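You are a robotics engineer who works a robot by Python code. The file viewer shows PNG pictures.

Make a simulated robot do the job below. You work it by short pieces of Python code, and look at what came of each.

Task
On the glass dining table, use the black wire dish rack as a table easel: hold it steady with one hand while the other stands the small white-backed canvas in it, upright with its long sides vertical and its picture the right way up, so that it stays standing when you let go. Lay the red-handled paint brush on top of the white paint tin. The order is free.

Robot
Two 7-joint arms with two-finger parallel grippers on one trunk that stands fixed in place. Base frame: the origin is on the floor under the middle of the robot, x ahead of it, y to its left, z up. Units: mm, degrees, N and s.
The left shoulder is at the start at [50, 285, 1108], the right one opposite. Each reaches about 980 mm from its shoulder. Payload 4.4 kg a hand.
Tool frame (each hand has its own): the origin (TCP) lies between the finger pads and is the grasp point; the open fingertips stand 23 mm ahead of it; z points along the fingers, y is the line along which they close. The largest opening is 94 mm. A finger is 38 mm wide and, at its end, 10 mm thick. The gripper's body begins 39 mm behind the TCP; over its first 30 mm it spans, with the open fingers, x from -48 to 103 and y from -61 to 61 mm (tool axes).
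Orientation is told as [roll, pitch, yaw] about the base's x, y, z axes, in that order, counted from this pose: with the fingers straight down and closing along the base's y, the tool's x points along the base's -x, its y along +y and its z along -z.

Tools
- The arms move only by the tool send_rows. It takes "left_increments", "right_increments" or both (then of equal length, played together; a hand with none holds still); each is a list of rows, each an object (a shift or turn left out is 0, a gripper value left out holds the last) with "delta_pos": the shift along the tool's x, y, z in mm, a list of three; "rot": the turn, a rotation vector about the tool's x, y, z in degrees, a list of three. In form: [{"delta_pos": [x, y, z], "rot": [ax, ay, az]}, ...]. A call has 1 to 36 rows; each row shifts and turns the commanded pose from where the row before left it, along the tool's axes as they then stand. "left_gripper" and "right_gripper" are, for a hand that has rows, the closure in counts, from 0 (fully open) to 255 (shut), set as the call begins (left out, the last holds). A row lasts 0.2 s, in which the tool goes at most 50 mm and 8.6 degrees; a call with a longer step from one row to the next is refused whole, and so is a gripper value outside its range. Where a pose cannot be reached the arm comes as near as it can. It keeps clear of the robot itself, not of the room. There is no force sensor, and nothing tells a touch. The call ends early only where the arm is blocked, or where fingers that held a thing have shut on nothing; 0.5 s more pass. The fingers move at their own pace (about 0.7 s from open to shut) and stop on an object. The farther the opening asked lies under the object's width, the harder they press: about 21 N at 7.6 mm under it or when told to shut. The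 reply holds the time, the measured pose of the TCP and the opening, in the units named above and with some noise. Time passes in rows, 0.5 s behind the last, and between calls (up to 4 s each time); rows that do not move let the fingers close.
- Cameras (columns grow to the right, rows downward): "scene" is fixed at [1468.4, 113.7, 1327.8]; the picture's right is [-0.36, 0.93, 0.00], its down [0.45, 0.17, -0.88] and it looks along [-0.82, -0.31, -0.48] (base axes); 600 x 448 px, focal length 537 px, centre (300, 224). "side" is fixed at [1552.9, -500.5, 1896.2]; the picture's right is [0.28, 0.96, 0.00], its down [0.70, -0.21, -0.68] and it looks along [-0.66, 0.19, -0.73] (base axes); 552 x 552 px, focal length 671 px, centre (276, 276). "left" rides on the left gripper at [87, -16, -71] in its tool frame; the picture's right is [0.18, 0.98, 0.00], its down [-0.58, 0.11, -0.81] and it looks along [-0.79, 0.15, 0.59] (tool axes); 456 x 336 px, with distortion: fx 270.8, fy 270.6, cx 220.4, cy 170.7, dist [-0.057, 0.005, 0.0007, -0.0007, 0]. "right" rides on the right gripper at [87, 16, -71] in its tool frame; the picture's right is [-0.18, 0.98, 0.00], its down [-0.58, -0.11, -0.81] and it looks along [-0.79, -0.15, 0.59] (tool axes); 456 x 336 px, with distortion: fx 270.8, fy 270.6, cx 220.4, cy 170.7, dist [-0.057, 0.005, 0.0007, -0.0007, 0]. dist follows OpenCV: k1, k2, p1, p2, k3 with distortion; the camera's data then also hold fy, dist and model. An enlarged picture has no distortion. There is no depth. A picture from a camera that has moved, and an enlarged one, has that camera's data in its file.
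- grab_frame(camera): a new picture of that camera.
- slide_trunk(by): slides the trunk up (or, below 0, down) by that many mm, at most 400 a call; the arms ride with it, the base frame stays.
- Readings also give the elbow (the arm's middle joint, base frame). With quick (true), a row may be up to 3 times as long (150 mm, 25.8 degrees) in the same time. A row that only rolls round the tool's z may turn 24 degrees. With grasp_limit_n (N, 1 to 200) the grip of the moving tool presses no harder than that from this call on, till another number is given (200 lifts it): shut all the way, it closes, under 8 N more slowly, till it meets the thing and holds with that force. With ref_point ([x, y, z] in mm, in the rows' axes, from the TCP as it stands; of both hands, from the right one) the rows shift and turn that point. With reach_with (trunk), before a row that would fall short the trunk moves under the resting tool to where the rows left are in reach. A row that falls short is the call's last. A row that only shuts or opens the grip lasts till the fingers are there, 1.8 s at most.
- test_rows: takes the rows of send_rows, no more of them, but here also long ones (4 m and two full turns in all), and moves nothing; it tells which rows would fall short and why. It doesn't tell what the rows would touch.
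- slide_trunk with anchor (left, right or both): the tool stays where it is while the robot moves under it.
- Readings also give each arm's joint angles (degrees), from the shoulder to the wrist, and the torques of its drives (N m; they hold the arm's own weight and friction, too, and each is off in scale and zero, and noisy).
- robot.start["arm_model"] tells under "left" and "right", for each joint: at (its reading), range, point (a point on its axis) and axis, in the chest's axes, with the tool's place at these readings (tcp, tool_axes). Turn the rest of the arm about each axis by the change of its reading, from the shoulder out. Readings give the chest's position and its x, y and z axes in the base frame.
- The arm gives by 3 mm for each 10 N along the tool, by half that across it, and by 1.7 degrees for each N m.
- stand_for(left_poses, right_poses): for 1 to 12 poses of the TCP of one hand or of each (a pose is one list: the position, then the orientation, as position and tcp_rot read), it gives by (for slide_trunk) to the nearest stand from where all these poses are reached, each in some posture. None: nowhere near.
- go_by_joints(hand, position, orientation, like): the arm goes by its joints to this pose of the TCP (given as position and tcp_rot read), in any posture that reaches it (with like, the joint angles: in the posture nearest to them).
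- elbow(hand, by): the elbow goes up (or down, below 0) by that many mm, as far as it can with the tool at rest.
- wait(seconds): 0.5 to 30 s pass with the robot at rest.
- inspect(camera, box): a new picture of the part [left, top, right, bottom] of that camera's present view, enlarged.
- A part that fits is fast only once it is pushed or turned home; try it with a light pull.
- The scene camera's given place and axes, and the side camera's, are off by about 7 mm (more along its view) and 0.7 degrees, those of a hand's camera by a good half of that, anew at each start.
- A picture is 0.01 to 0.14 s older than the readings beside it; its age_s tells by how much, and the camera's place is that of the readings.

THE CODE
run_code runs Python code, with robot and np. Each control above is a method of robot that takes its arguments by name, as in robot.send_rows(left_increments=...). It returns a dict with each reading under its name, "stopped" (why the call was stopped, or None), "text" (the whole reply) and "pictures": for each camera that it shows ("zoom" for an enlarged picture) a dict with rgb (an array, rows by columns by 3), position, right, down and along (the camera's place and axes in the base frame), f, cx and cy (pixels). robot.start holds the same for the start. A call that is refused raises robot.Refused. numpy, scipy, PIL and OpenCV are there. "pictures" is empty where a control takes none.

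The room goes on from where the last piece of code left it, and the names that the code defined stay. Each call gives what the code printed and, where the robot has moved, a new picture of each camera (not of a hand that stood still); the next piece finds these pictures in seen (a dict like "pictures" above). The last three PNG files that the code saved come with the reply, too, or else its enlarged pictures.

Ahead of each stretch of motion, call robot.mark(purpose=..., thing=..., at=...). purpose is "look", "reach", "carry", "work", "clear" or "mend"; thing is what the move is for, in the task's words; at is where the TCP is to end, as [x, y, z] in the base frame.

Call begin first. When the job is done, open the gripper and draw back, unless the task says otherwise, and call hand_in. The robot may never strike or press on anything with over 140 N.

Request:
begin()

```text
The code runs in /workdir/runs/start0.
time_s: 0.0
left_position: [640.5, 6.4, 1090.1]
left_tcp_rot: [0.0, 0.0, 0.1]
left_gripper_width: 93.9
left_joint angles: [85.9, 8.1, -62.3, 76.3, 78.8, -115.2, 64.7]
left_joint torques: [30.34, -1.93, 10.31, 1.68, -0.14, -0.22, -0.17]
left_elbow: [469.5, 330.7, 1086.0]
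right_position: [526.3, -472.5, 1126.0]
right_tcp_rot: [0.0, 0.0, 0.0]
right_gripper_width: 94.1
right_joint angles: [90.0, 68.3, -64.2, 102.8, -83.9, 115.2, -144.1]
right_joint torques: [19.53, -0.59, 10.66, -0.7, 0.03, -0.06, 0.0]
right_elbow: [223.4, -670.1, 1117.0]
trunk travel left (down, up): [-187.0, 376.0]
chest position: [0.5, -1.2, 1108.2]
chest axes: [[1.0, 0.0, 0.0], [0.0, 1.0, 0.0], [0.0, 0.0, 1.0]]
at 0 s; pictures: scene, right, left, side
```

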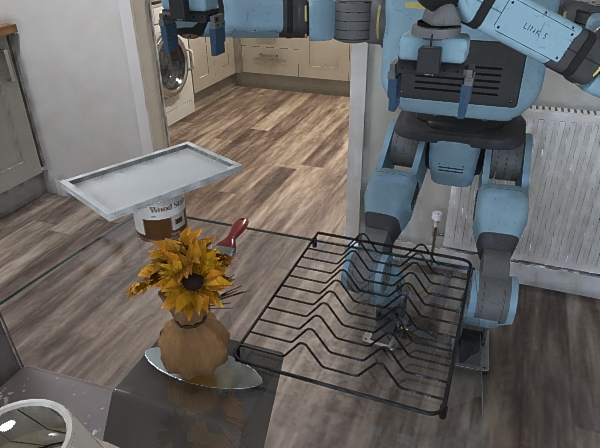

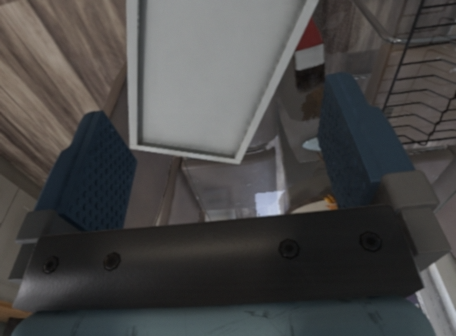

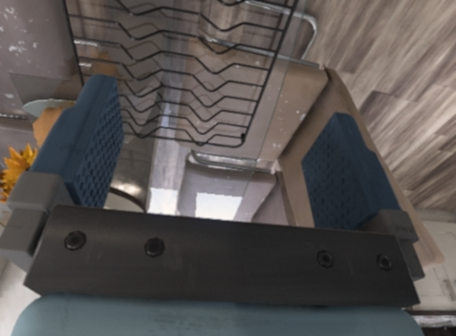

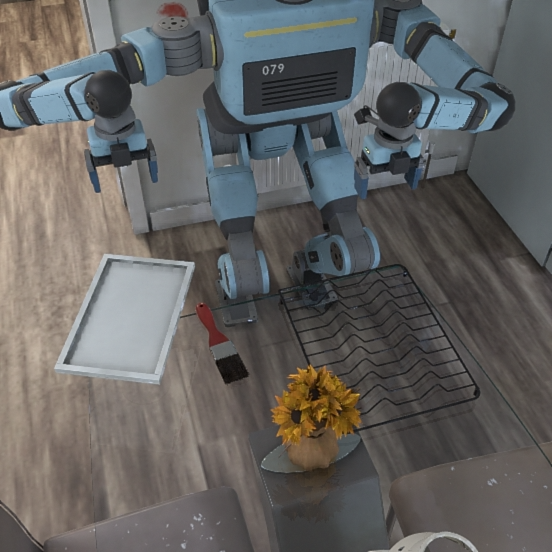

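```python
from PIL import Image
import json
print(robot.start.keys())
for k,v in robot.start.items():
    if k not in('pictures',): print(k, v)
for c,p in robot.start['pictures'].items():
    print(c,{k:v for k,v in p.items() if k!='rgb'})
def save(p,n): Image.fromarray(p['rgb']).save(n)
def insp(cam,box,n):
    r=robot.inspect(camera=cam,box=box); p=r['pictures']['zoom']; save(p,n); return p
z1=insp('scene',[40,120,280,300],'a1.png')
z2=insp('scene',[220,215,500,425],'a2.png')
z3=insp('side',[260,240,500,450],'a3.png')
print({k:v for k,v in z1.items() if k!='rgb'}, z1['rgb'].shape)
```

```text
dict_keys(['stopped', 'text', 'time_s', 'left_position', 'left_tcp_rot', 'left_gripper_width', 'left_joint angles', 'left_joint torques', 'left_elbow', 'right_position', 'right_tcp_rot', 'right_gripper_width', 'right_joint angles', 'right_joint torques', 'right_elbow', 'trunk travel left (down, up)', 'chest position', 'chest axes', 'pictures', 'arm_model'])
stopped None
text time_s: 0.0
left_position: [640.5, 6.4, 1090.1]
left_tcp_rot: [0.0, 0.0, 0.1]
left_gripper_width: 93.9
left_joint angles: [85.9, 8.1, -62.3, 76.3, 78.8, -115.2, 64.7]
left_joint torques: [30.34, -1.93, 10.31, 1.68, -0.14, -0.22, -0.17]
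left_elbow: [469.5, 330.7, 1086.0]
right_position: [526.3, -472.5, 1126.0]
right_tcp_rot: [0.0, 0.0, 0.0]
right_gripper_width: 94.1
right_joint angles: [90.0, 68.3, -64.2, 102.8, -83.9, 115.2, -144.1]
right_joint torques: [19.53, -0.59, 10.66, -0.7, 0.03, -0.06, 0.0]
right_elbow: [223.4, -670.1, 1117.0]
trunk travel left (down, up): [-187.0, 376.0]
chest position: [0.5, -1.2, 1108.2]
chest axes: [[1.0, 0.0, 0.0], [0.0, 1.0, 0.0], [0.0, 0.0, 1.0]]
time_s 0.0
left_position [640.5, 6.4, 1090.1]
left_tcp_rot [0.0, 0.0, 0.1]
left_gripper_width 93.9
left_joint angles [85.9, 8.1, -62.3, 76.3, 78.8, -115.2, 64.7]
left_joint torques [30.34, -1.93, 10.31, 1.68, -0.14, -0.22, -0.17]
left_elbow [469.5, 330.7, 1086.0]
right_position [526.3, -472.5, 1126.0]
right_tcp_rot [0.0, 0.0, 0.0]
right_gripper_width 94.1
right_joint angles [90.0, 68.3, -64.2, 102.8, -83.9, 115.2, -144.1]
right_joint torques [19.53, -0.59, 10.66, -0.7, 0.03, -0.06, 0.0]
right_elbow [223.4, -670.1, 1117.0]
trunk travel left (down, up) [-187.0, 376.0]
chest position [0.5, -1.2, 1108.2]
chest axes [[1.0, 0.0, 0.0], [0.0, 1.0, 0.0], [0.0, 0.0, 1.0]]
arm_model {'left': {'at': [85.91, 8.1, -62.31, 76.28, 78.79, -115.17, 64.74], 'range': [[-66.0, 170.0], [-23.0, 147.0], [-147.0, 147.0], [2.0, 144.0], [-164.0, 164.0], [-115.0, 115.0], [-172.0, 172.0]], 'point': [[50.0, 209.4, 0.0], [50.0, 285.0, 0.0], [174.4, 302.8, -8.9], [467.9, 326.6, -20.6], [535.9, 228.8, 30.3], [641.3, 6.2, 145.8], [641.2, 6.3, 90.8]], 'axis': [[0.0, -1.0, 0.0], [0.0713, 0.0, 0.9975], [-0.9875, -0.1409, 0.0706], [0.0021, -0.46, -0.8879], [-0.3873, 0.8182, -0.4249], [-0.9039, -0.4277, 0.0004], [0.0006, -0.0002, 1.0]], 'slides': [False, False, False, False, False, False, False], 'tcp': [641.2, 6.3, -16.2], 'tool_axes': [[-1.0, -0.001, 0.0006], [-0.001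, 1.0, 0.0002], [-0.0006, 0.0002, -1.0]]}, 'right': {'at': [90.04, 68.25, -64.19, 102.76, -83.87, 115.16, -144.12], 'range': [[-66.0, 170.0], [-23.0, 147.0], [-147.0, 147.0], [2.0, 144.0], [-164.0, 164.0], [-115.0, 115.0], [-172.0, 172.0]], 'point': [[50.0, -209.4, 0.0], [50.0, -285.0, 0.0], [96.7, -402.0, 0.0], [222.3, -668.4, 8.8], [327.1, -617.2, 65.2], [526.6, -472.9, 180.9], [526.6, -472.9, 125.9]], 'axis': [[0.0, -1.0, 0.0], [0.0007, 0.0, -1.0], [0.3705, -0.9288, 0.0003], [-0.4051, -0.1613, 0.8999], [0.7334, 0.5304, 0.4252], [-0.5861, 0.8103, 0.0001], [0.0, 0.0001, -1.0]], 'slides': [False, False, False, False, False, False, False], 'tcp': [526.6, -472.9, 18.9], 'tool_axes': [[-1.0, 0.0001, 0.0], [0.0001, 1.0, 0.0001], [0.0, 0.0001, -1.0]]}}
scene {'position': array([1468.4,  113.7, 1327.8]), 'right': array([-0.3551,  0.9348,  0.    ]), 'down': array([ 0.4526,  0.1719, -0.875 ]), 'along': array([-0.818 , -0.3107, -0.4841]), 'f': 537.3, 'cx': 300.0, 'cy': 224.0, 'age_s': 0.021}
right {'position': array([ 440.1, -455.9, 1198.4]), 'right': array([ 1.845e-01,  9.828e-01, -1.000e-04]), 'down': array([ 0.5817, -0.1091,  0.8061]), 'along': array([ 0.7922, -0.1488, -0.5918]), 'f': 270.8, 'cx': 220.4, 'cy': 170.7, 'fy': 270.6, 'dist': array([-0.057 ,  0.005 ,  0.0007, -0.0007,  0.    ]), 'model': 'radial', 'age_s': 0.045}
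left {'position': array([ 554. ,  -10.1, 1162.9]), 'right': array([-1.846e-01,  9.828e-01, -1.000e-04]), 'down': array([0.5821, 0.1094, 0.8057]), 'along': array([ 0.7918,  0.1487, -0.5923]), 'f': 270.8, 'cx': 220.4, 'cy': 170.7, 'fy': 270.6, 'dist': array([-0.057 ,  0.005 ,  0.0007, -0.0007,  0.    ]), 'model': 'radial', 'age_s': 0.024}
side {'position': array([1552.9, -500.5, 1896.2]), 'right': array([0.2841, 0.9588, 0.    ]), 'down': array([ 0.6987, -0.2071, -0.6848]), 'along': array([-0.6566,  0.1946, -0.7287]), 'f': 670.9, 'cx': 276.0, 'cy': 276.0, 'age_s': 0.033}
{'position': array([1468.4,  113.7, 1327.8]), 'right': array([-0.3551,  0.9348,  0.    ]), 'down': array([ 0.4526,  0.1719, -0.875 ]), 'along': array([-0.818 , -0.3107, -0.4841]), 'f': 1337.2, 'cx': 648.4, 'cy': 258.8, 'age_s': 0.021} (448, 600, 3)
at 0 s; pictures: a1.png, a2.png, a3.png
```

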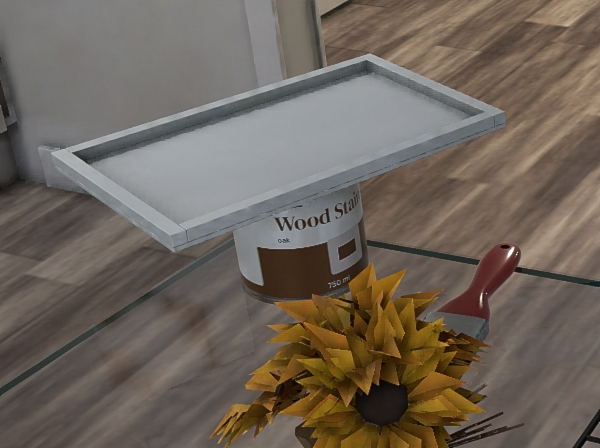

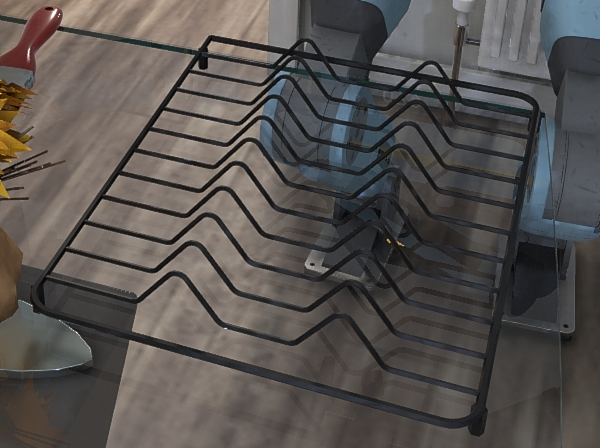

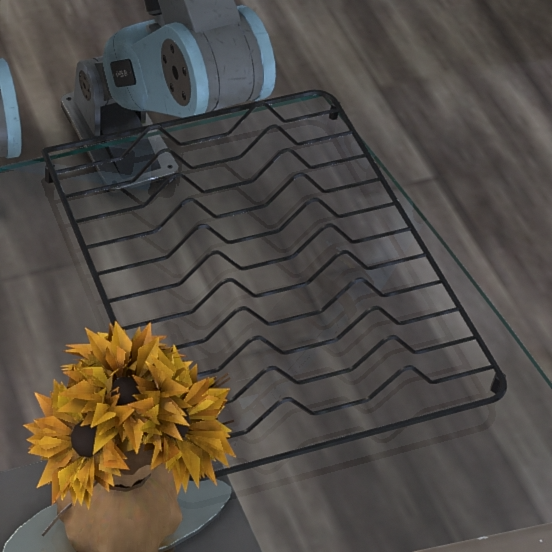

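```python
z4=insp('side',[40,230,220,410],'a1.png')
z5=insp('side',[170,285,290,405],'a2.png')
z6=insp('scene',[120,180,260,285],'a3.png')
for z in (z2,z3,z4,z5,z6): print(z['f'],z['cx'],z['cy'])
```

```text
1146.1 172.0 19.2
1543.1 36.8 117.3
2057.4 723.7 141.1
3086.1 487.6 -41.4
2292.3 769.3 187.7
at 0 s; pictures: a1.png, a2.png, a3.png
```

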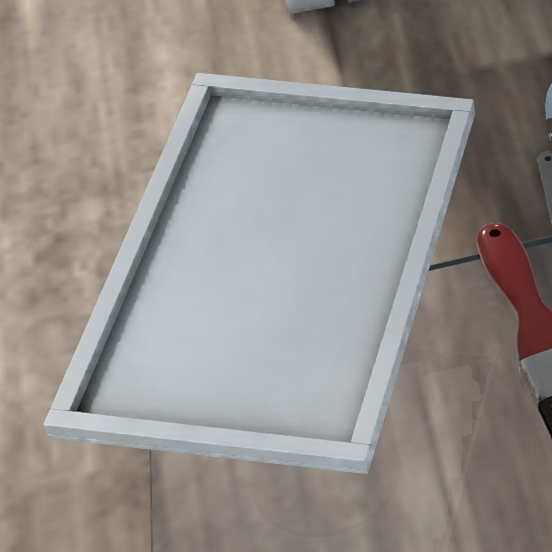

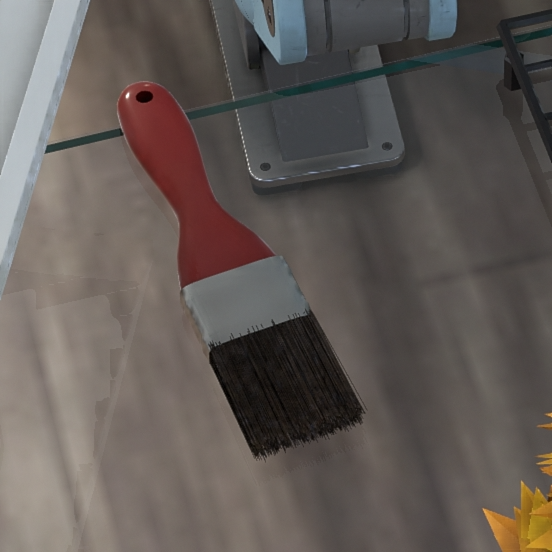

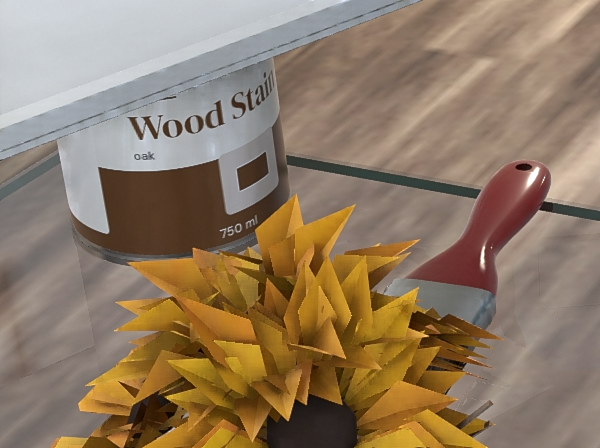

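```python
z7=insp('scene',[0,336,150,448],'a1.png')
z8=insp('side',[340,420,520,552],'a2.png')
def ray(p,u,v):
    x=(u-p['cx'])/p['f']; y=(v-p['cy'])/p.get('fy',p['f'])
    if 'dist' in p and p['dist'] is not None:
        import cv2
        K=np.array([[p['f'],0,p['cx']],[0,p['fy'],p['cy']],[0,0,1]])
        x,y=cv2.undistortPoints(np.array([[[u,v]]],float),K,np.array(p['dist'],float))[0,0]
    d=np.array(p['along'])+x*np.array(p['right'])+y*np.array(p['down'])
    return np.array(p['position'],float), d/np.linalg.norm(d)
def tri(*obs):
    A=np.zeros((3,3));b=np.zeros(3);R=[]
    for p,u,v in obs:
        o,d=ray(p,u,v);M=np.eye(3)-np.outer(d,d);A+=M;b+=M@o;R.append((o,M))
    X=np.linalg.solve(A,b)
    return X.round(1),[round(float(np.linalg.norm(M@(X-o))),1) for o,M in R]
def onz(p,u,v,z):
    o,d=ray(p,u,v);return (o+d*(z-o[2])/d[2]).round(1)
def proj(p,X):
    d=np.array(X,float)-p['position'];x=d@p['right']/(d@p['along']);y=d@p['down']/(d@p['along'])
    if 'dist' in p:
        k1,k2,p1,p2,k3=p['dist'];r2=x*x+y*y;s=1+k1*r2+k2*r2*r2
        x,y=x*s+2*p1*x*y+p2*(r2+2*x*x),y*s+p1*(r2+2*y*y)+2*p2*x*y
    return np.array([p['cx']+p['f']*x,p['cy']+p.get('fy',p['f'])*y])
# canvas top corners
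print('A',tri((z1,367,54),(z4,197,73)))
print('B',tri((z1,505,112),(z4,473,99)))
print('C',tri((z1,173,236),(z4,366,459)))
print('D',tri((z1,52,152),(z4,44,424)))
print('Cb',tri((z1,175,251),(z4,367,473)))
print('hole',tri((z6,524,166),(z5,145,96)))
print('rack corner near right',tri((z2,210,38),(z3,44,150)))
print('rack corner near left',tri((z2,537,100),(z3,331,96)))
print('rack corner far left',tri((z2,470,421),(z3,502,394)))
print('foot far left',tri((z2,477,432),(z3,495,390)))
print('foot near right',tri((z2,203,68),(z3,49,182)))
print('peak',tri((z2,305,39),(z3,154,127)),tri((z2,433,63),(z3,259,104)))
print('peak',tri((z2,178,273),(z3,287,399)),tri((z2,342,316),(z3,411,368)))
```

```text
A (array([ 460.5, -558.3,  884. ]), [11.0, 11.0])
B (array([ 539.1, -377.3,  882.9]), [11.4, 11.4])
C (array([ 813.3, -501.6,  878.8]), [9.4, 9.4])
D (array([ 732.2, -683.3,  879.5]), [10.4, 10.4])
Cb (array([ 813.9, -502.6,  866.3]), [10.0, 10.0])
hole (array([ 557.9, -375.5,  763.1]), [12.6, 12.6])
rack corner near right (array([ 570.7, -197.4,  771.9]), [12.1, 12.1])
rack corner near left (array([588.8, 103.8, 780.3]), [14.7, 14.7])
rack corner far left (array([949.7, 102.2, 766.3]), [12.6, 12.6])
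foot far left (array([934.4, 108.3, 744.5]), [10.9, 10.9])
foot near right (array([ 591.2, -198. ,  748.6]), [13.5, 13.5])
peak (array([605.8, -96.5, 810.5]), [12.2, 12.2]) (array([602.4,  15.5, 807. ]), [13.3, 13.3])
peak (array([925.8, -95. , 805. ]), [9.6, 9.6]) (array([929.1,  16.7, 807.7]), [9.5, 9.5])
at 0 s; pictures: a1.png, a2.png
```

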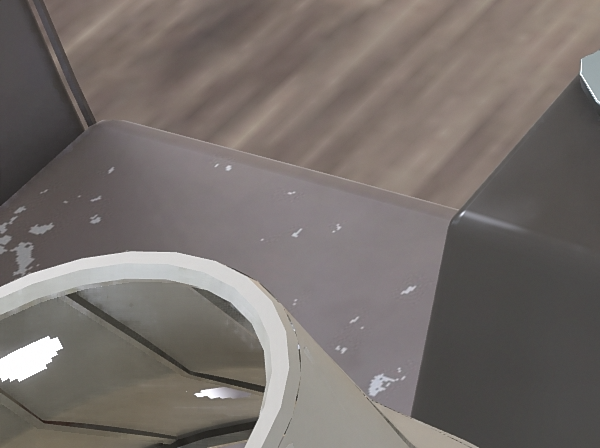

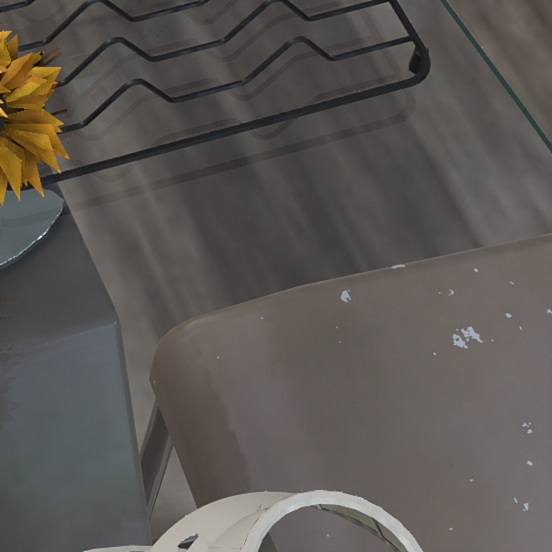

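```python
zr1=insp('right',[110,0,340,170],'a1.png')
zr2=insp('right',[270,0,456,170],'a2.png')
zl1=insp('left',[60,0,310,184],'a3.png')
for z in (zr1,zr2,zl1): print({k:v for k,v in z.items() if k!='rgb'},z['rgb'].shape)
```

```text
{'position': array([ 440.1, -455.9, 1198.4]), 'right': array([ 1.845e-01,  9.828e-01, -1.000e-04]), 'down': array([ 0.5817, -0.1091,  0.8061]), 'along': array([ 0.7922, -0.1488, -0.5918]), 'f': 512.1, 'cx': 218.3, 'cy': 335.2, 'age_s': 0.045} (334, 456, 3)
{'position': array([ 440.1, -455.9, 1198.4]), 'right': array([ 1.845e-01,  9.828e-01, -1.000e-04]), 'down': array([ 0.5817, -0.1091,  0.8061]), 'along': array([ 0.7922, -0.1488, -0.5918]), 'f': 493.8, 'cx': -8.6, 'cy': 335.2, 'age_s': 0.045} (334, 456, 3)
{'position': array([ 554. ,  -10.1, 1162.9]), 'right': array([-1.846e-01,  9.828e-01, -1.000e-04]), 'down': array([0.5821, 0.1094, 0.8057]), 'along': array([ 0.7918,  0.1487, -0.5923]), 'f': 470.3, 'cx': 292.9, 'cy': 310.4, 'age_s': 0.024} (334, 456, 3)
at 0 s; pictures: a1.png, a2.png, a3.png
```

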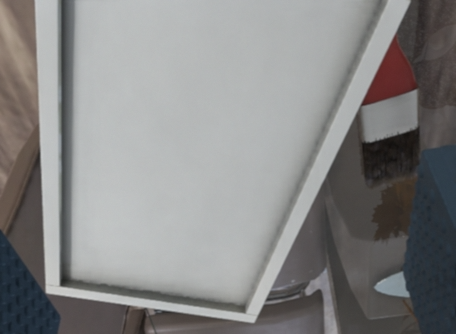

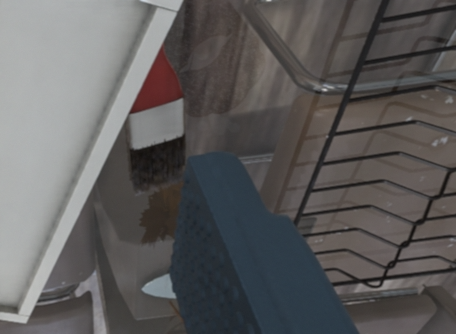

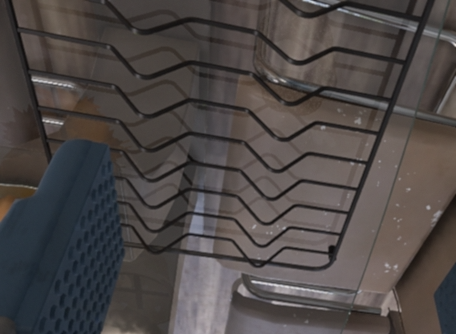

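```python
g1=insp('scene',[365,25,495,122],'a1.png')
g2=insp('side',[70,110,170,210],'a2.png')
g3=insp('side',[340,110,440,210],'a3.png')
```

```text
at 0 s; pictures: a1.png, a2.png, a3.png
```

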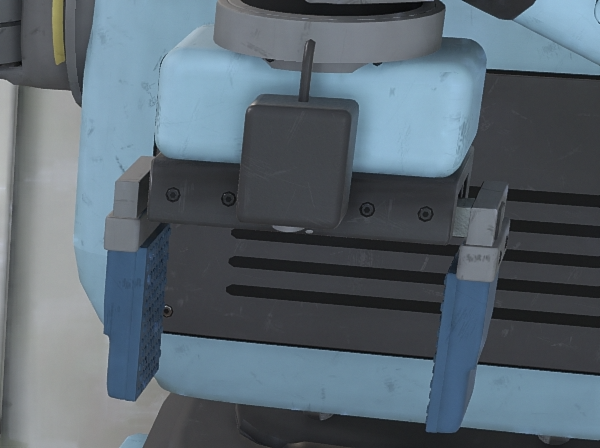

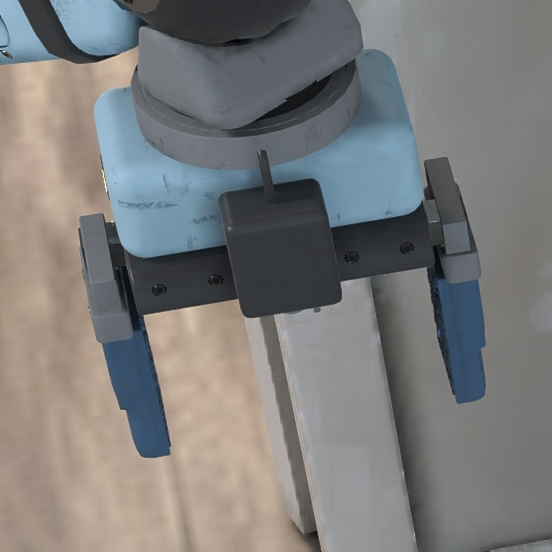

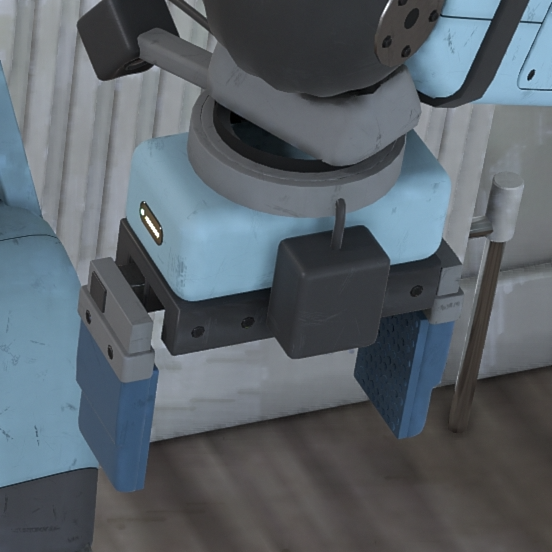

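```python
g4=insp('scene',[130,0,250,90],'a1.png')
L0=np.array(robot.start['left_position']);R0=np.array(robot.start['right_position'])
for n,g,T in (('g1',g1,L0),('g2',g2,R0),('g3',g3,L0),('g4',g4,R0)):
    print(n,[proj(g,T+[19,y,-23]).round() for y in(-52,52)],proj(g,T+[-19,-47,-23]).round(), proj(g,T+[-87,-16,71]).round())
r1=insp('scene',[290,220,390,295],'a2.png')
r2=insp('side',[270,255,370,355],'a3.png')
```

```text
g1 [array([110., 429.]), array([425., 464.])] [148. 399.] [299.  91.]
g2 [array([210., 449.]), array([519., 393.])] [211. 378.] [229.  17.]
g3 [array([175., 480.]), array([450., 426.])] [147. 411.] [184.  63.]
g4 [array([171., 282.]), array([402., 302.])] [234. 265.] [364.   1.]
at 0 s; pictures: a1.png, a2.png, a3.png
```

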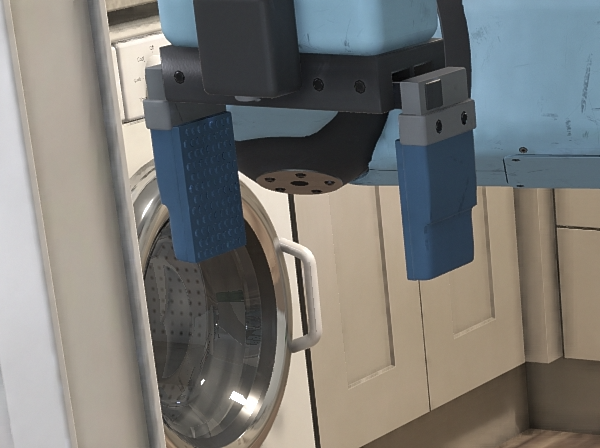

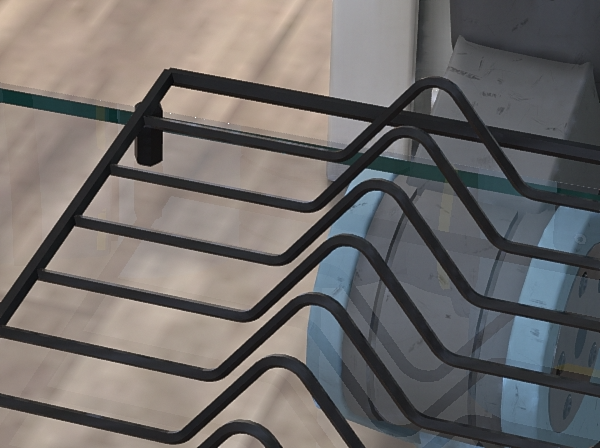

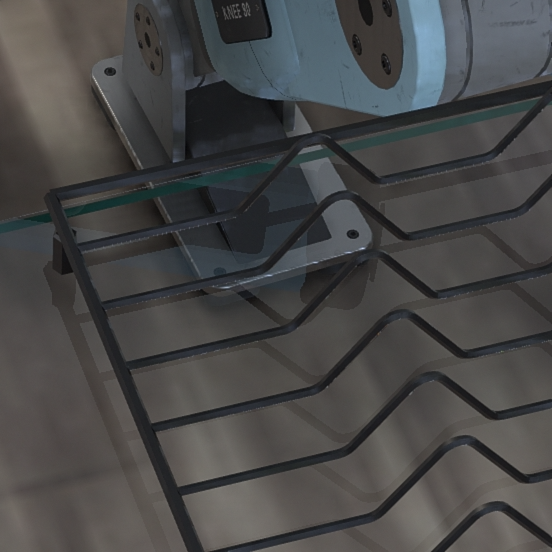

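```python
r3=insp('scene',[385,225,485,300],'a1.png')
r4=insp('side',[350,255,450,355],'a2.png')
r5=insp('scene',[340,325,470,422],'a3.png')
```

```text
at 0 s; pictures: a1.png, a2.png, a3.png
```

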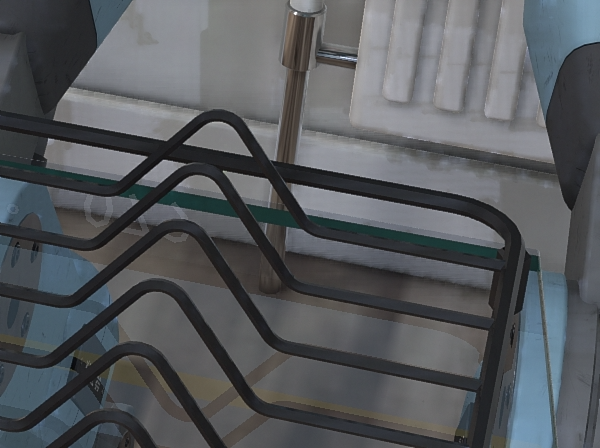

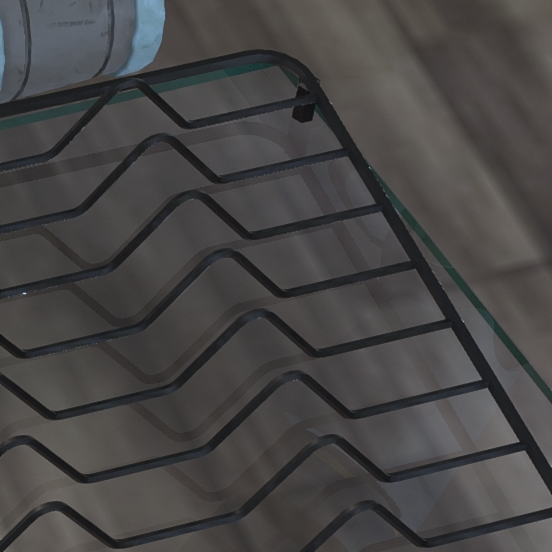

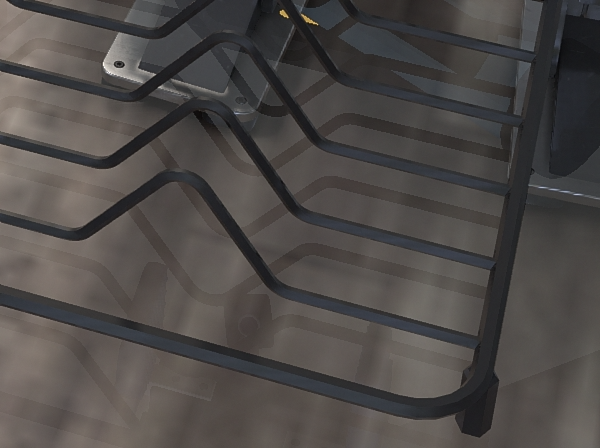

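```python
r6=insp('side',[355,320,490,455],'a1.png')
r7=insp('scene',[228,290,358,387],'a2.png')
zl2=insp('left',[170,50,300,146],'a3.png')
```

```text
at 0 s; pictures: a1.png, a2.png, a3.png
```

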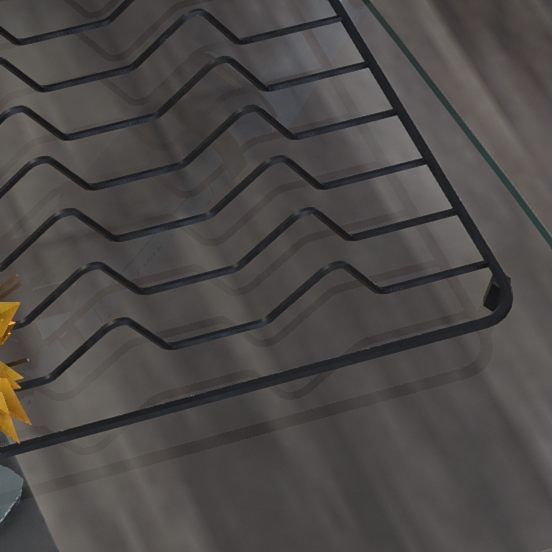

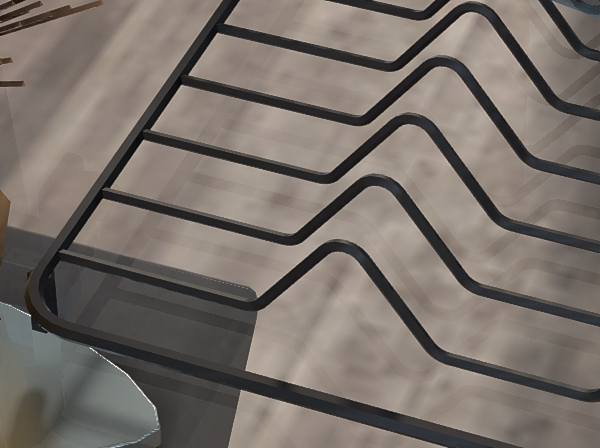

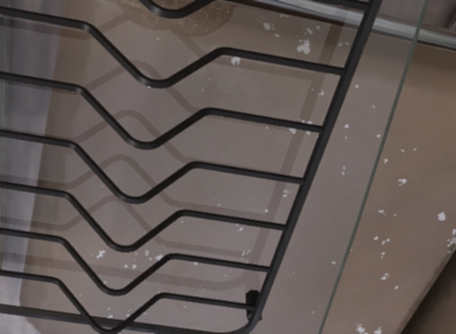

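```python
from scipy.optimize import least_squares
from scipy.spatial.transform import Rotation as Rot
for n in 'z1 z2 z6 z7 g1 g4 r1 r3 r5 r7'.split(): globals()[n]['cam']='scene'
for n in 'z3 z4 z5 z8 g2 g3 r2 r4 r6'.split(): globals()[n]['cam']='side'
for n in 'zr1 zr2'.split(): globals()[n]['cam']='right'
for n in 'zl1 zl2'.split(): globals()[n]['cam']='left'
CAMS=['scene','side','left','right']
cal={c:np.zeros(6) for c in CAMS}
def corr(p,cal_=None):
    c=(cal_ or cal)[p['cam']]
    M=np.array([p['right'],p['down'],p['along']],float).T
    M2=M@Rot.from_rotvec(np.radians(c[3:])).as_matrix()
    q=dict(p);q['position']=np.array(p['position'],float)+M@c[:3];q['right'],q['down'],q['along']=M2.T
    return q
pts={
'pR1':[(r1,434,81),(r2,316,138)],'pR2':[(r1,405,131),(r2,345,195)],'pR3':[(r1,376,185),(r2,373,254)],'pR4':[(r1,345,240),(r2,402,314)],'pR5':[(r1,313,298),(r2,433,376)],'pR6':[(r1,279,360),(r2,464,440)],
'pL1':[(r3,219,116),(r4,133,83)],'pL2':[(r3,200,169),(r4,164,138)],'pL3':[(r3,179,225),(r4,196,195)],'pL4':[(r3,157,285),(r4,228,253)],'pL5':[(r3,133,348),(r4,261,314)],
'pL11':[(r5,178,176),(r6,339,264),(zl2,108,329)],'pL10':[(r5,206,104),(r6,309,211),(zl2,116,292)],'pL9':[(r5,231,38),(r6,280,160),(zl2,123,248)],
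'pR11':[(r7,341,245),(r6,122,321),(zl1,157,250)],'pR10':[(r7,376,180),(r6,95,265),(zl1,156,230)],'pR9':[(r7,410,118),(r6,68,212),(zl1,155,206)],
'eL10':[(r5,493,264),(r6,456,212),(zl2,267,269)],'eL9':[(r5,508,190),(r6,425,162),(zl2,284,227)],'eL8':[(r5,521,121),(r6,396,113),(zl2,302,181)],'eL7':[(r5,534,58),(r6,367,65),(zl2,321,129)],
'eL2':[(r3,491,324),(r4,348,152)],'eL3':[(r3,479,386),(r4,382,208)],
'eR1':[(r1,147,121),(r2,79,247)],'eR2':[(r1,113,169),(r2,104,305)],'eR3':[(r1,77,220),(r2,129,365)],'eR4':[(r1,40,274),(r2,155,427)],
'rc':[(r1,168,69),(r2,47,190)],
'A':[(z1,367,54),(z4,197,73)],'B':[(z1,505,112),(z4,473,99)],
'C':[(z1,173,236),(z4,366,459),(zr1,255,323)],'D':[(z1,52,152),(z4,44,424),(zr1,46,293)],
'Cb':[(z1,175,251),(z4,367,473)],
'hole':[(z6,524,166),(z5,145,96)],
'ferr':[(z6,488,292),(z5,276,256),(zr1,416,91)],
'screw':[(r5,242,100),(r2,352,234)],
'footR':[(r1,150,165),(r2,63,273)],
'bR2a':[(r1,313,208),(r2,262,271)],'bR2b':[(r1,502,246),(r2,408,236)],'bL2a':[(r3,92,246),(r4,78,211)],'bL2b':[(r3,295,288),(r4,221,179)],
}
known=[(g1,121,399,L0+[19,-52,-23]),(g1,442,433,L0+[19,52,-23]),(g2,155,457,R0+[19,-52,-23]),(g2,470,402,R0+[19,52,-23]),
(g3,130,491,L0+[19,-52,-23]),(g3,410,437,L0+[19,52,-23]),(g4,186,261,R0+[19,-52,-23]),(g4,418,280,R0+[19,52,-23])]
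names=list(pts)
def res(x):
    c={k:x[6*i:6*i+6] for i,k in enumerate(CAMS)}
    out=[]
    for i,k in enumerate(CAMS):
        s=1 if i<2 else .55
        out+=list(c[k]/np.array([4,4,7,.45,.45,.45])/s)
    for j,n in enumerate(names):
        X=x[24+3*j:27+3*j]
        for p,u,v in pts[n]:
            out+=list((proj(corr(p,c),X)-[u,v])/2)
    for p,u,v,X in known: out+=list((proj(corr(p,c),X)-[u,v])/5)
    return np.array(out)
x0=np.concatenate([np.zeros(24)]+[tri(*pts[n])[0] for n in names])
s=least_squares(res,x0,loss='soft_l1')
for i,k in enumerate(CAMS): cal[k]=s.x[6*i:6*i+6];print(k,cal[k].round(2))
P={n:s.x[24+3*j:27+3*j] for j,n in enumerate(names)}
for n in names: print(n,P[n].round(1),[np.round(proj(corr(p),P[n])-[u,v],1).tolist() for p,u,v in pts[n]])
for p,u,v,X in known: print((proj(corr(p),X)-[u,v]).round(1))
for a,b in('AB','BC','CD','DA'):print(a,b,np.linalg.norm(P[a]-P[b]))
```

```text
scene [ 1.94  3.01 -2.56 -0.41 -0.53  0.33]
side [-0.22 -0.47  5.88  0.16  0.71  0.04]
left [-2.06  0.8  -4.53 -0.07 -0.17 -0.18]
right [ 2.22 -3.03  0.14  0.33  0.23  0.07]
pR1 [625.2 -90.  819.1] [[0.3, -0.4], [-0.2, 0.6]]
pR2 [658.  -90.  819.7] [[0.7, -0.7], [-0.4, 1.4]]
pR3 [689.3 -90.1 818.8] [[0.7, -0.8], [-0.4, 1.5]]
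pR4 [720.8 -90.2 818.8] [[0.7, -0.7], [-0.4, 1.5]]
pR5 [752.7 -89.9 819. ] [[0.6, -0.7], [-0.4, 1.3]]
pR6 [784.1 -89.9 818.8] [[0.5, -0.5], [-0.3, 1.0]]
pL1 [627.3  19.7 819.9] [[0.5, -0.6], [-0.4, 1.0]]
pL2 [659.   19.7 820. ] [[0.5, -0.5], [-0.4, 1.0]]
pL3 [691.   19.6 820.3] [[0.5, -0.6], [-0.4, 1.1]]
pL4 [722.3  19.4 819.9] [[0.7, -0.7], [-0.5, 1.6]]
pL5 [754.2  19.1 819.9] [[0.6, -0.6], [-0.4, 1.2]]
pL11 [942.8  19.2 817.7] [[1.1, -0.3], [-1.2, 1.2], [-0.4, 0.6]]
pL10 [911.3  19.7 818.2] [[0.3, -0.2], [0.0, 0.4], [-0.3, -0.1]]
pL9 [879.4  19.7 817.6] [[-0.4, 0.0], [-0.3, -0.0], [1.1, 0.2]]
pR11 [941.4 -89.9 816.9] [[0.3, 0.2], [-0.6, -0.0], [-0.3, 0.9]]
pR10 [910.2 -90.1 817.3] [[0.8, -0.3], [-0.4, 1.0], [-0.9, 0.3]]
pR9 [878.1 -90.3 817.2] [[0.6, 0.1], [-0.2, 0.2], [-1.7, 0.5]]
eL10 [911.3 106.5 784. ] [[-2.0, 0.6], [1.3, -1.9], [1.3, -0.2]]
eL9 [879.  106.8 783.8] [[-1.5, 0.7], [1.7, -2.8], [0.3, -0.4]]
eL8 [847.  106.8 783.8] [[-0.6, 0.8], [1.0, -2.8], [-0.6, -0.3]]
eL7 [815.  107.  783.1] [[-0.6, 0.6], [1.1, -1.9], [-0.4, -0.3]]
eL2 [657.6 106.6 784.8] [[-0.5, 0.5], [0.4, -1.0]]
eL3 [689.6 106.7 784.8] [[-0.5, 0.6], [0.4, -1.1]]
eR1 [ 621.6 -186.6  782. ] [[-0.6, 0.6], [0.3, -1.0]]
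eR2 [ 653.9 -186.5  782.5] [[-0.4, 0.5], [0.2, -0.8]]
eR3 [ 685.9 -186.6  782.5] [[-0.3, 0.3], [0.2, -0.6]]
eR4 [ 717.7 -186.5  782.3] [[-0.3, 0.4], [0.2, -0.6]]
rc [ 590.3 -190.3  784. ] [[-0.5, 0.5], [0.3, -0.9]]
A [ 484.1 -543.6  893.1] [[0.9, -1.0], [-0.3, 1.0]]
B [ 559.4 -366.7  890.7] [[0.1, -0.1], [-0.0, 0.1]]
C [ 830.  -488.8  889.4] [[-0.4, -1.1], [0.6, 0.5], [-0.2, -1.0]]
D [ 751.1 -666.7  890.5] [[-0.5, -0.3], [-0.2, -0.2], [0.8, -0.7]]
Cb [ 829.8 -490.   876.1] [[-0.2, 0.3], [0.0, -0.3]]
hole [ 580.6 -364.3  774.8] [[-0.6, 0.7], [0.2, -0.9]]
ferr [ 690.3 -328.1  772.6] [[-0.5, 0.8], [-0.2, -0.9], [0.5, 0.2]]
screw [553.9 -24.6 503.4] [[2.0, -2.5], [-0.6, 224.2]]
footR [ 611.  -189.5  757.9] [[-1.3, 1.5], [0.6, -4.9]]
bR2a [ 653.2 -120.1  781.7] [[-1.1, 1.2], [0.6, -3.1]]
bR2b [654.5 -58.9 782.6] [[-0.2, 0.2], [0.1, -0.3]]
bL2a [654.  -10.4 782.4] [[-0.7, 0.7], [0.5, -1.4]]
bL2b [656.2  50.8 783.5] [[0.4, -0.4], [-0.3, 0.7]]
[2.8 1. ]
[-1.6 -0.2]
[2.3 1. ]
[-0.5 -0. ]
[ 0.7 -0.3]
[-3.5 -0.8]
[1.5 0.6]
[-0.2 -0.3]
A B 192.33146232045252
B C 296.8074333488924
C D 194.63996883031135
D A 293.93720603595796
at 0 s; pictures: none, as the robot has not moved
```

```python
del pts['screw']; names=list(pts)
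x0=np.concatenate([np.zeros(24)]+[tri(*pts[n])[0] for n in names])
s=least_squares(res,x0,loss='soft_l1')
for i,k in enumerate(CAMS): cal[k]=s.x[6*i:6*i+6];print(k,cal[k].round(2))
P={n:s.x[24+3*j:27+3*j] for j,n in enumerate(names)}
for n in names: print(n,P[n].round(1))
import cv2
def insp(cam,box,n=None,avg=1):
    ims=[]
    for i in range(avg):
        p=robot.inspect(camera=cam,box=box)['pictures']['zoom'];ims.append(p['rgb'].astype(float))
    p['rgbf']=np.mean(ims,0);p['rgb']=p['rgbf'].round().astype(np.uint8);p['cam']=cam
    if n: save(p,n)
    return p
S0=robot.start['pictures']
for c in S0:S0[c]['cam']=c
for c in('side','scene','right'):
    print(c,[proj(corr(S0[c]),[*P[k][:2],2*758-875]).round() for k in 'ABCD'])
```

```text
scene [ 2.19  0.99 -3.62 -0.53 -0.55  0.44]
side [-0.71  0.61  6.52  0.2   0.72  0.05]
left [-2.1   0.66 -5.55 -0.05 -0.17 -0.23]
right [ 2.17 -2.58  0.18  0.28  0.24  0.05]
pR1 [625.  -90.2 818.6]
pR2 [657.8 -90.2 819.3]
pR3 [689.1 -90.2 818.5]
pR4 [720.6 -90.4 818.5]
pR5 [752.6 -90.2 818.8]
pR6 [784.  -90.2 818.6]
pL1 [626.8  19.7 819.2]
pL2 [658.5  19.7 819.3]
pL3 [690.6  19.5 819.6]
pL4 [722.   19.3 819.3]
pL5 [753.8  18.9 819.3]
pL11 [942.6  19.  817.4]
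pL10 [911.1  19.4 817.8]
pL9 [879.2  19.5 817.2]
pR11 [941.4 -90.3 816.9]
pR10 [910.1 -90.5 817.2]
pR9 [878.  -90.6 817. ]
eL10 [911.1 106.4 783.4]
eL9 [878.8 106.7 783.1]
eL8 [846.7 106.8 783.1]
eL7 [814.6 106.9 782.4]
eL2 [657.  106.8 783.8]
eL3 [689.  106.8 783.8]
eR1 [ 621.5 -186.8  781.7]
eR2 [ 653.8 -186.7  782.2]
eR3 [ 685.9 -186.9  782.3]
eR4 [ 717.8 -186.8  782.2]
rc [ 590.2 -190.5  783.6]
A [ 484.3 -543.6  893.3]
B [ 559.5 -366.8  890.7]
C [ 830.5 -488.9  890.2]
D [ 751.6 -666.6  891.4]
Cb [ 830.4 -490.1  877.1]
hole [ 580.8 -364.5  774.8]
ferr [ 690.8 -328.3  773. ]
footR [ 611.2 -189.7  757.6]
bR2a [ 653.1 -120.3  781.3]
bR2b [654.2 -59.  782. ]
bL2a [653.6 -10.5 781.7]
bL2b [655.7  50.8 782.6]
side [array([123., 329.]), array([203., 337.]), array([174., 449.]), array([ 82., 439.])]
scene [array([199., 236.]), array([249., 266.]), array([133., 327.]), array([ 87., 286.])]
right [array([ 165., -103.]), array([286., -68.]), array([235.,  82.]), array([152.,  66.])]
at 0 s; pictures: none, as the robot has not moved
```

```python
def stretch(a,lo=2,hi=98):
    l,h=np.percentile(a,lo),np.percentile(a,hi);return (np.clip((a-l)/(h-l),0,1)*255).astype(np.uint8)
m1=insp('scene',[70,215,230,335],avg=8)
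m2=insp('side',[70,320,215,465],avg=8)
Image.fromarray(stretch(m1['rgbf'],8,96)).resize((1200,896),Image.BICUBIC).save('a1.png')
Image.fromarray(stretch(m2['rgbf'],1,72)).resize((1104,1104),Image.BICUBIC).save('a2.png')
m3=insp('scene',[55,150,155,225],'a3.png',avg=4)
print(robot.grab_frame(camera='scene').get('time_s'))
```

```text
None
at 0 s; pictures: a1.png, a2.png, a3.png
```

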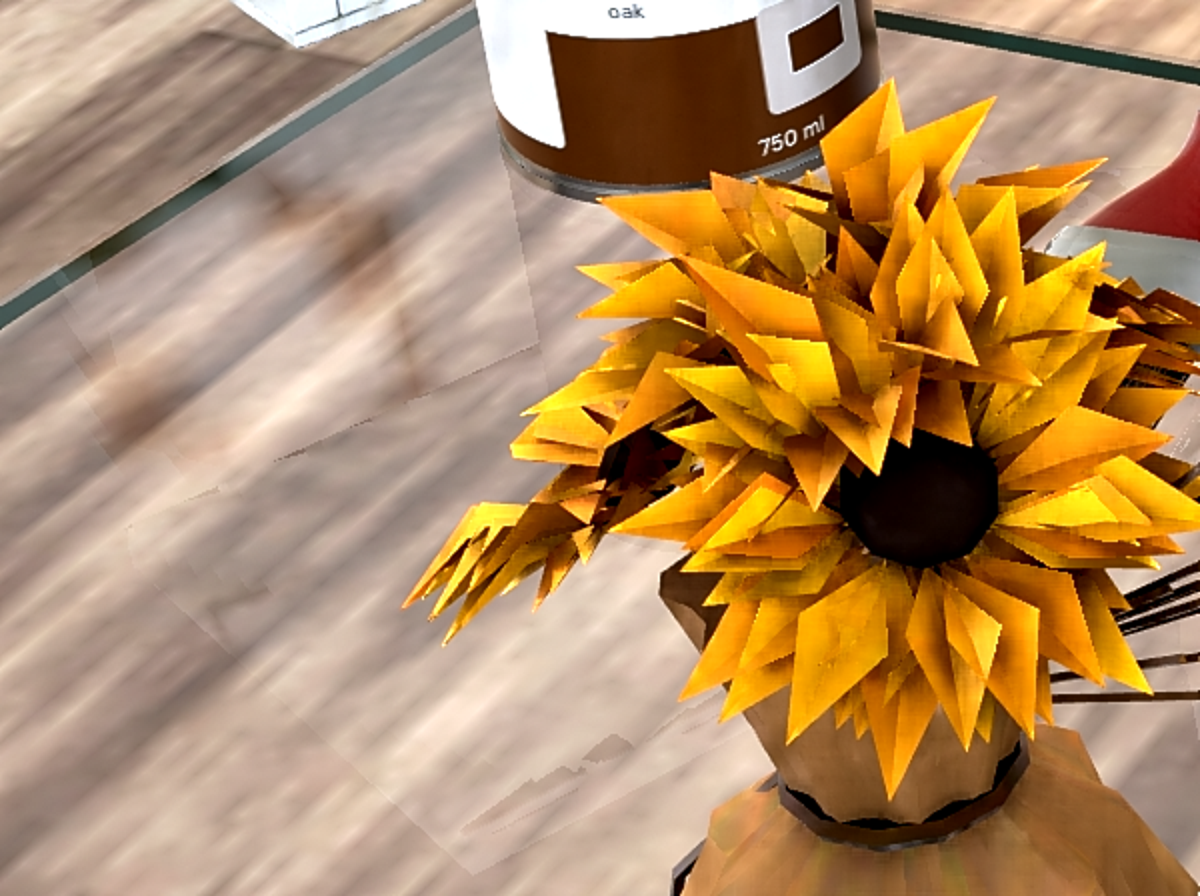

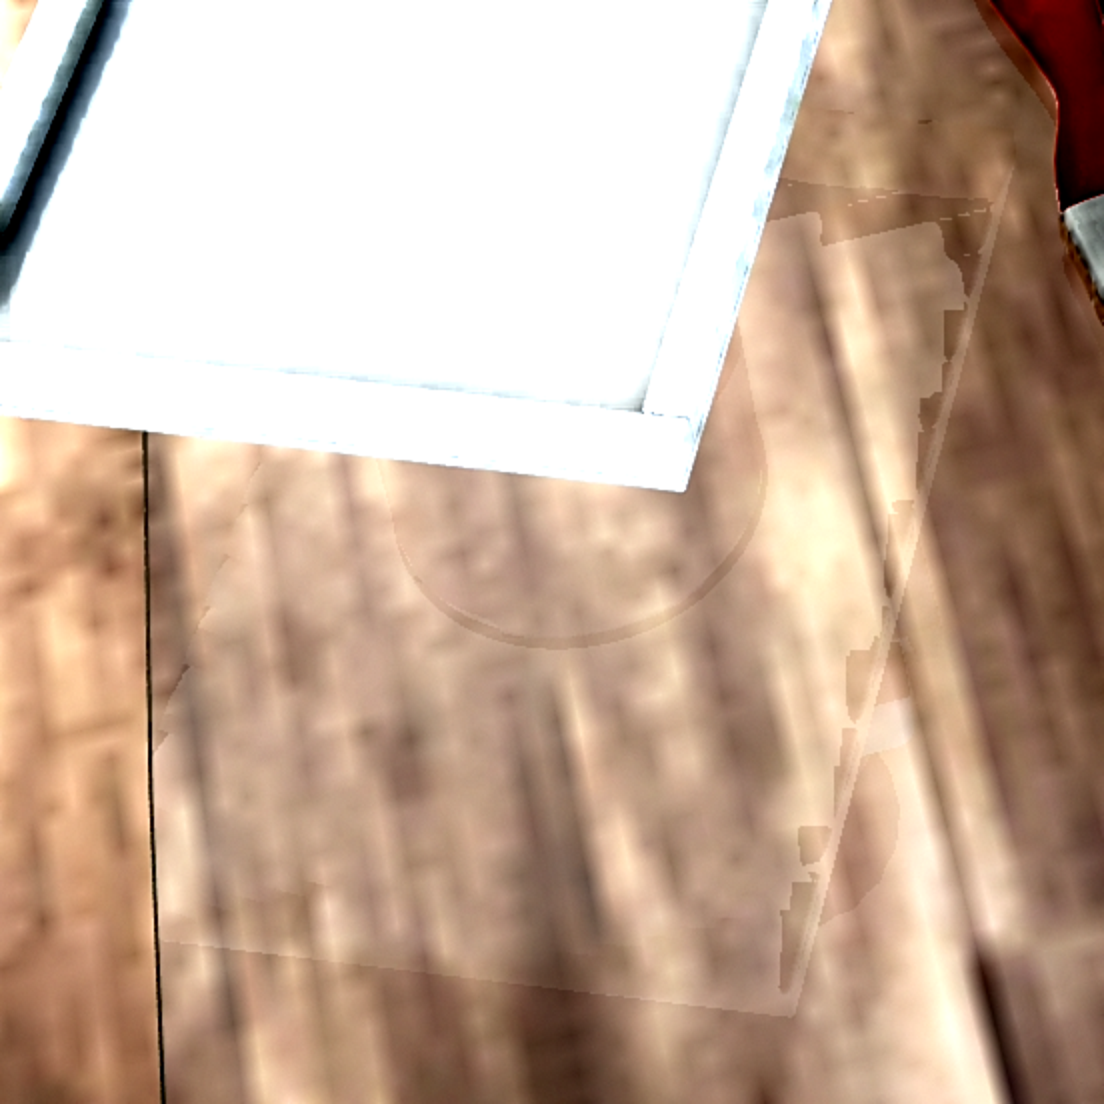

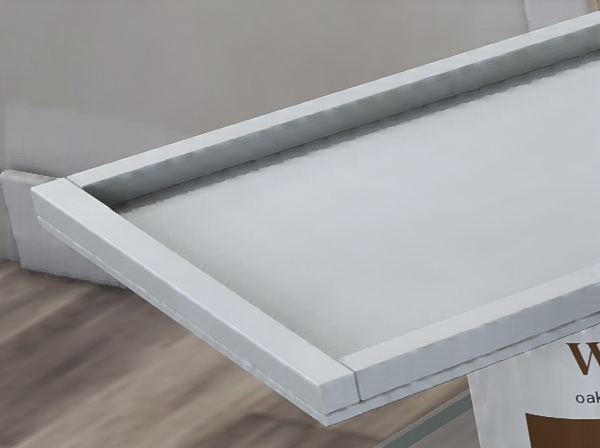

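```python
f1=insp('scene',[100,215,340,395],'a1.png')
f2=insp('side',[250,350,380,480],'a2.png')
def T(*obs): return tri(*[(corr(p),u,v) for p,u,v in obs])
def Z(p,u,v,z): return onz(corr(p),u,v,z)
print('table right edge',Z(z4,151,452,758),Z(z4,152,550,758),Z(z1,0,387,758),Z(z1,230,234,758))
print('table near edge',Z(z5,46,146,758),Z(z5,500,36,758),Z(z6,290,155,758))
print('table left edge',Z(r6,374,0,758),Z(r6,552,236,758),Z(r3,538,255,758))
print('tin base',[Z(z6,u,v,758) for u,v in((76,238),(100,257),(140,266),(230,258),(290,212))])
for n,(u,v) in dict(end=(135,82),neckL=(180,225),neckR=(216,203),fL=(183,287),fR=(280,256),f2L=(210,345),f2R=(308,312),bL=(256,457),bR=(365,414)).items(): print(n,Z(z5,u,v,771))
```

```text
table right edge [ 688.9 -622.7  758. ] [ 765.1 -630.4  758. ] [ 878.6 -638.4  758. ] [ 617.5 -623.9  758. ]
table near edge [ 583.8 -414.7  758. ] [ 578.3 -186.1  758. ] [ 584.  -499.6  758. ]
table left edge [760.2 143.2 758. ] [924.  158.2 758. ] [574.8 116.1 758. ]
tin base [array([ 693.8, -553.7,  758. ]), array([ 704.9, -531.8,  758. ]), array([ 705.4, -508.6,  758. ]), array([ 684.1, -471.9,  758. ]), array([ 635.7, -468.1,  758. ])]
end [ 567.7 -366.8  771. ]
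neckL [ 659.3 -366.   771. ]
neckR [ 651.4 -347.   771. ]
fL [ 694.6 -372.8  771. ]
fR [ 690.  -326.3  771. ]
f2L [ 729.7 -368.7  771. ]
f2R [ 724.5 -322.1  771. ]
bL [ 793.5 -363.6  771. ]
bR [ 785.4 -312.3  771. ]
at 0 s; pictures: a1.png, a2.png
```

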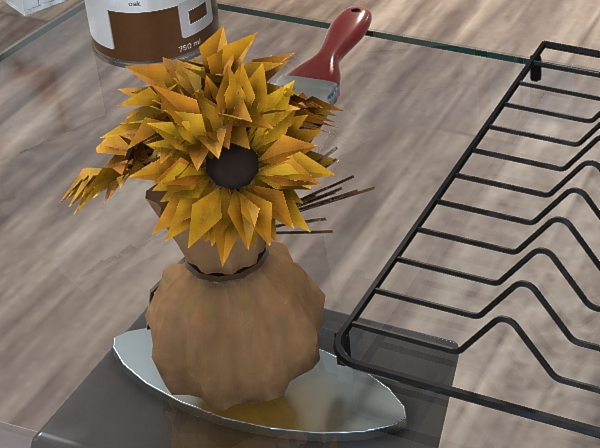

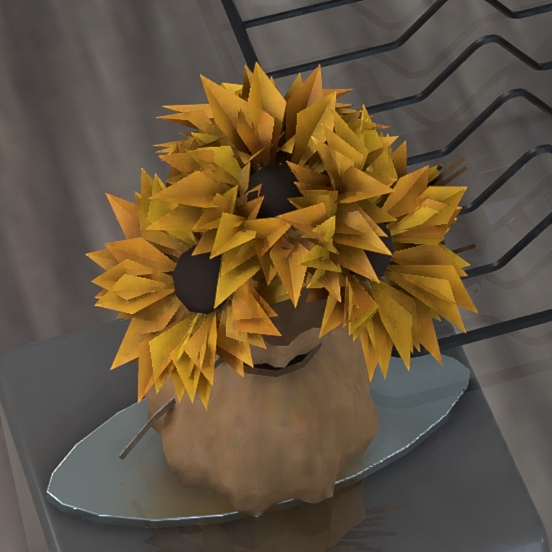

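```python
Cc=np.mean([P[k] for k in 'ABCD'],0)
u_=(P['C']+P['D']-P['A']-P['B']);u_[2]=0;u_/=np.linalg.norm(u_)
v_=np.array([-u_[1],u_[0],0]);print(Cc,u_,v_)
def projN(p,X):
    d=X-p['position'];w=d@p['along'];return p['cx']+p['f']*(d@p['right'])/w,p['cy']+p['f']*(d@p['down'])/w
def rect(p,img,z,sc=2.5):
    a,b=np.meshgrid(np.arange(-110,110,1/sc),np.arange(-160,160,1/sc))
    X=Cc[None,None,:]*[1,1,0]+[0,0,z]-a[...,None]*v_+b[...,None]*u_   # seen from below, near edge AB at top
    U,V=projN(corr(p),X);return cv2.remap(img.astype(np.float32),U.astype(np.float32),V.astype(np.float32),cv2.INTER_LINEAR)
outs=[]
for m in(m1,m2):
    lin=(m['rgbf']/255)**2.2
    R_=rect(m,lin,641)
    sub=R_[450:760,60:490].reshape(-1,3)
    sub=sub[sub[:,2]/(sub[:,0]+1e-6)>0.55]
    row=[]
    for ch in(2,1):
        k=np.polyfit(sub[:,0],sub[:,ch],1)
        d=R_[...,ch]-np.polyval(k,R_[...,0]);sd=np.std(sub[:,ch]-np.polyval(k,sub[:,0]))
        d=cv2.GaussianBlur(d,(0,0),1.5)
        row.append(np.clip(128+d/sd*40,0,255).astype(np.uint8))
    outs.append(np.hstack(row))
Image.fromarray(outs[0]).save('a1.png');Image.fromarray(outs[1]).save('a2.png')
```

```text
[ 656.50519889 -516.48209383  891.39277872] [ 0.9101127  -0.41436079  0.        ] [0.41436079 0.9101127  0.        ]
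at 0 s; pictures: a1.png, a2.png
```

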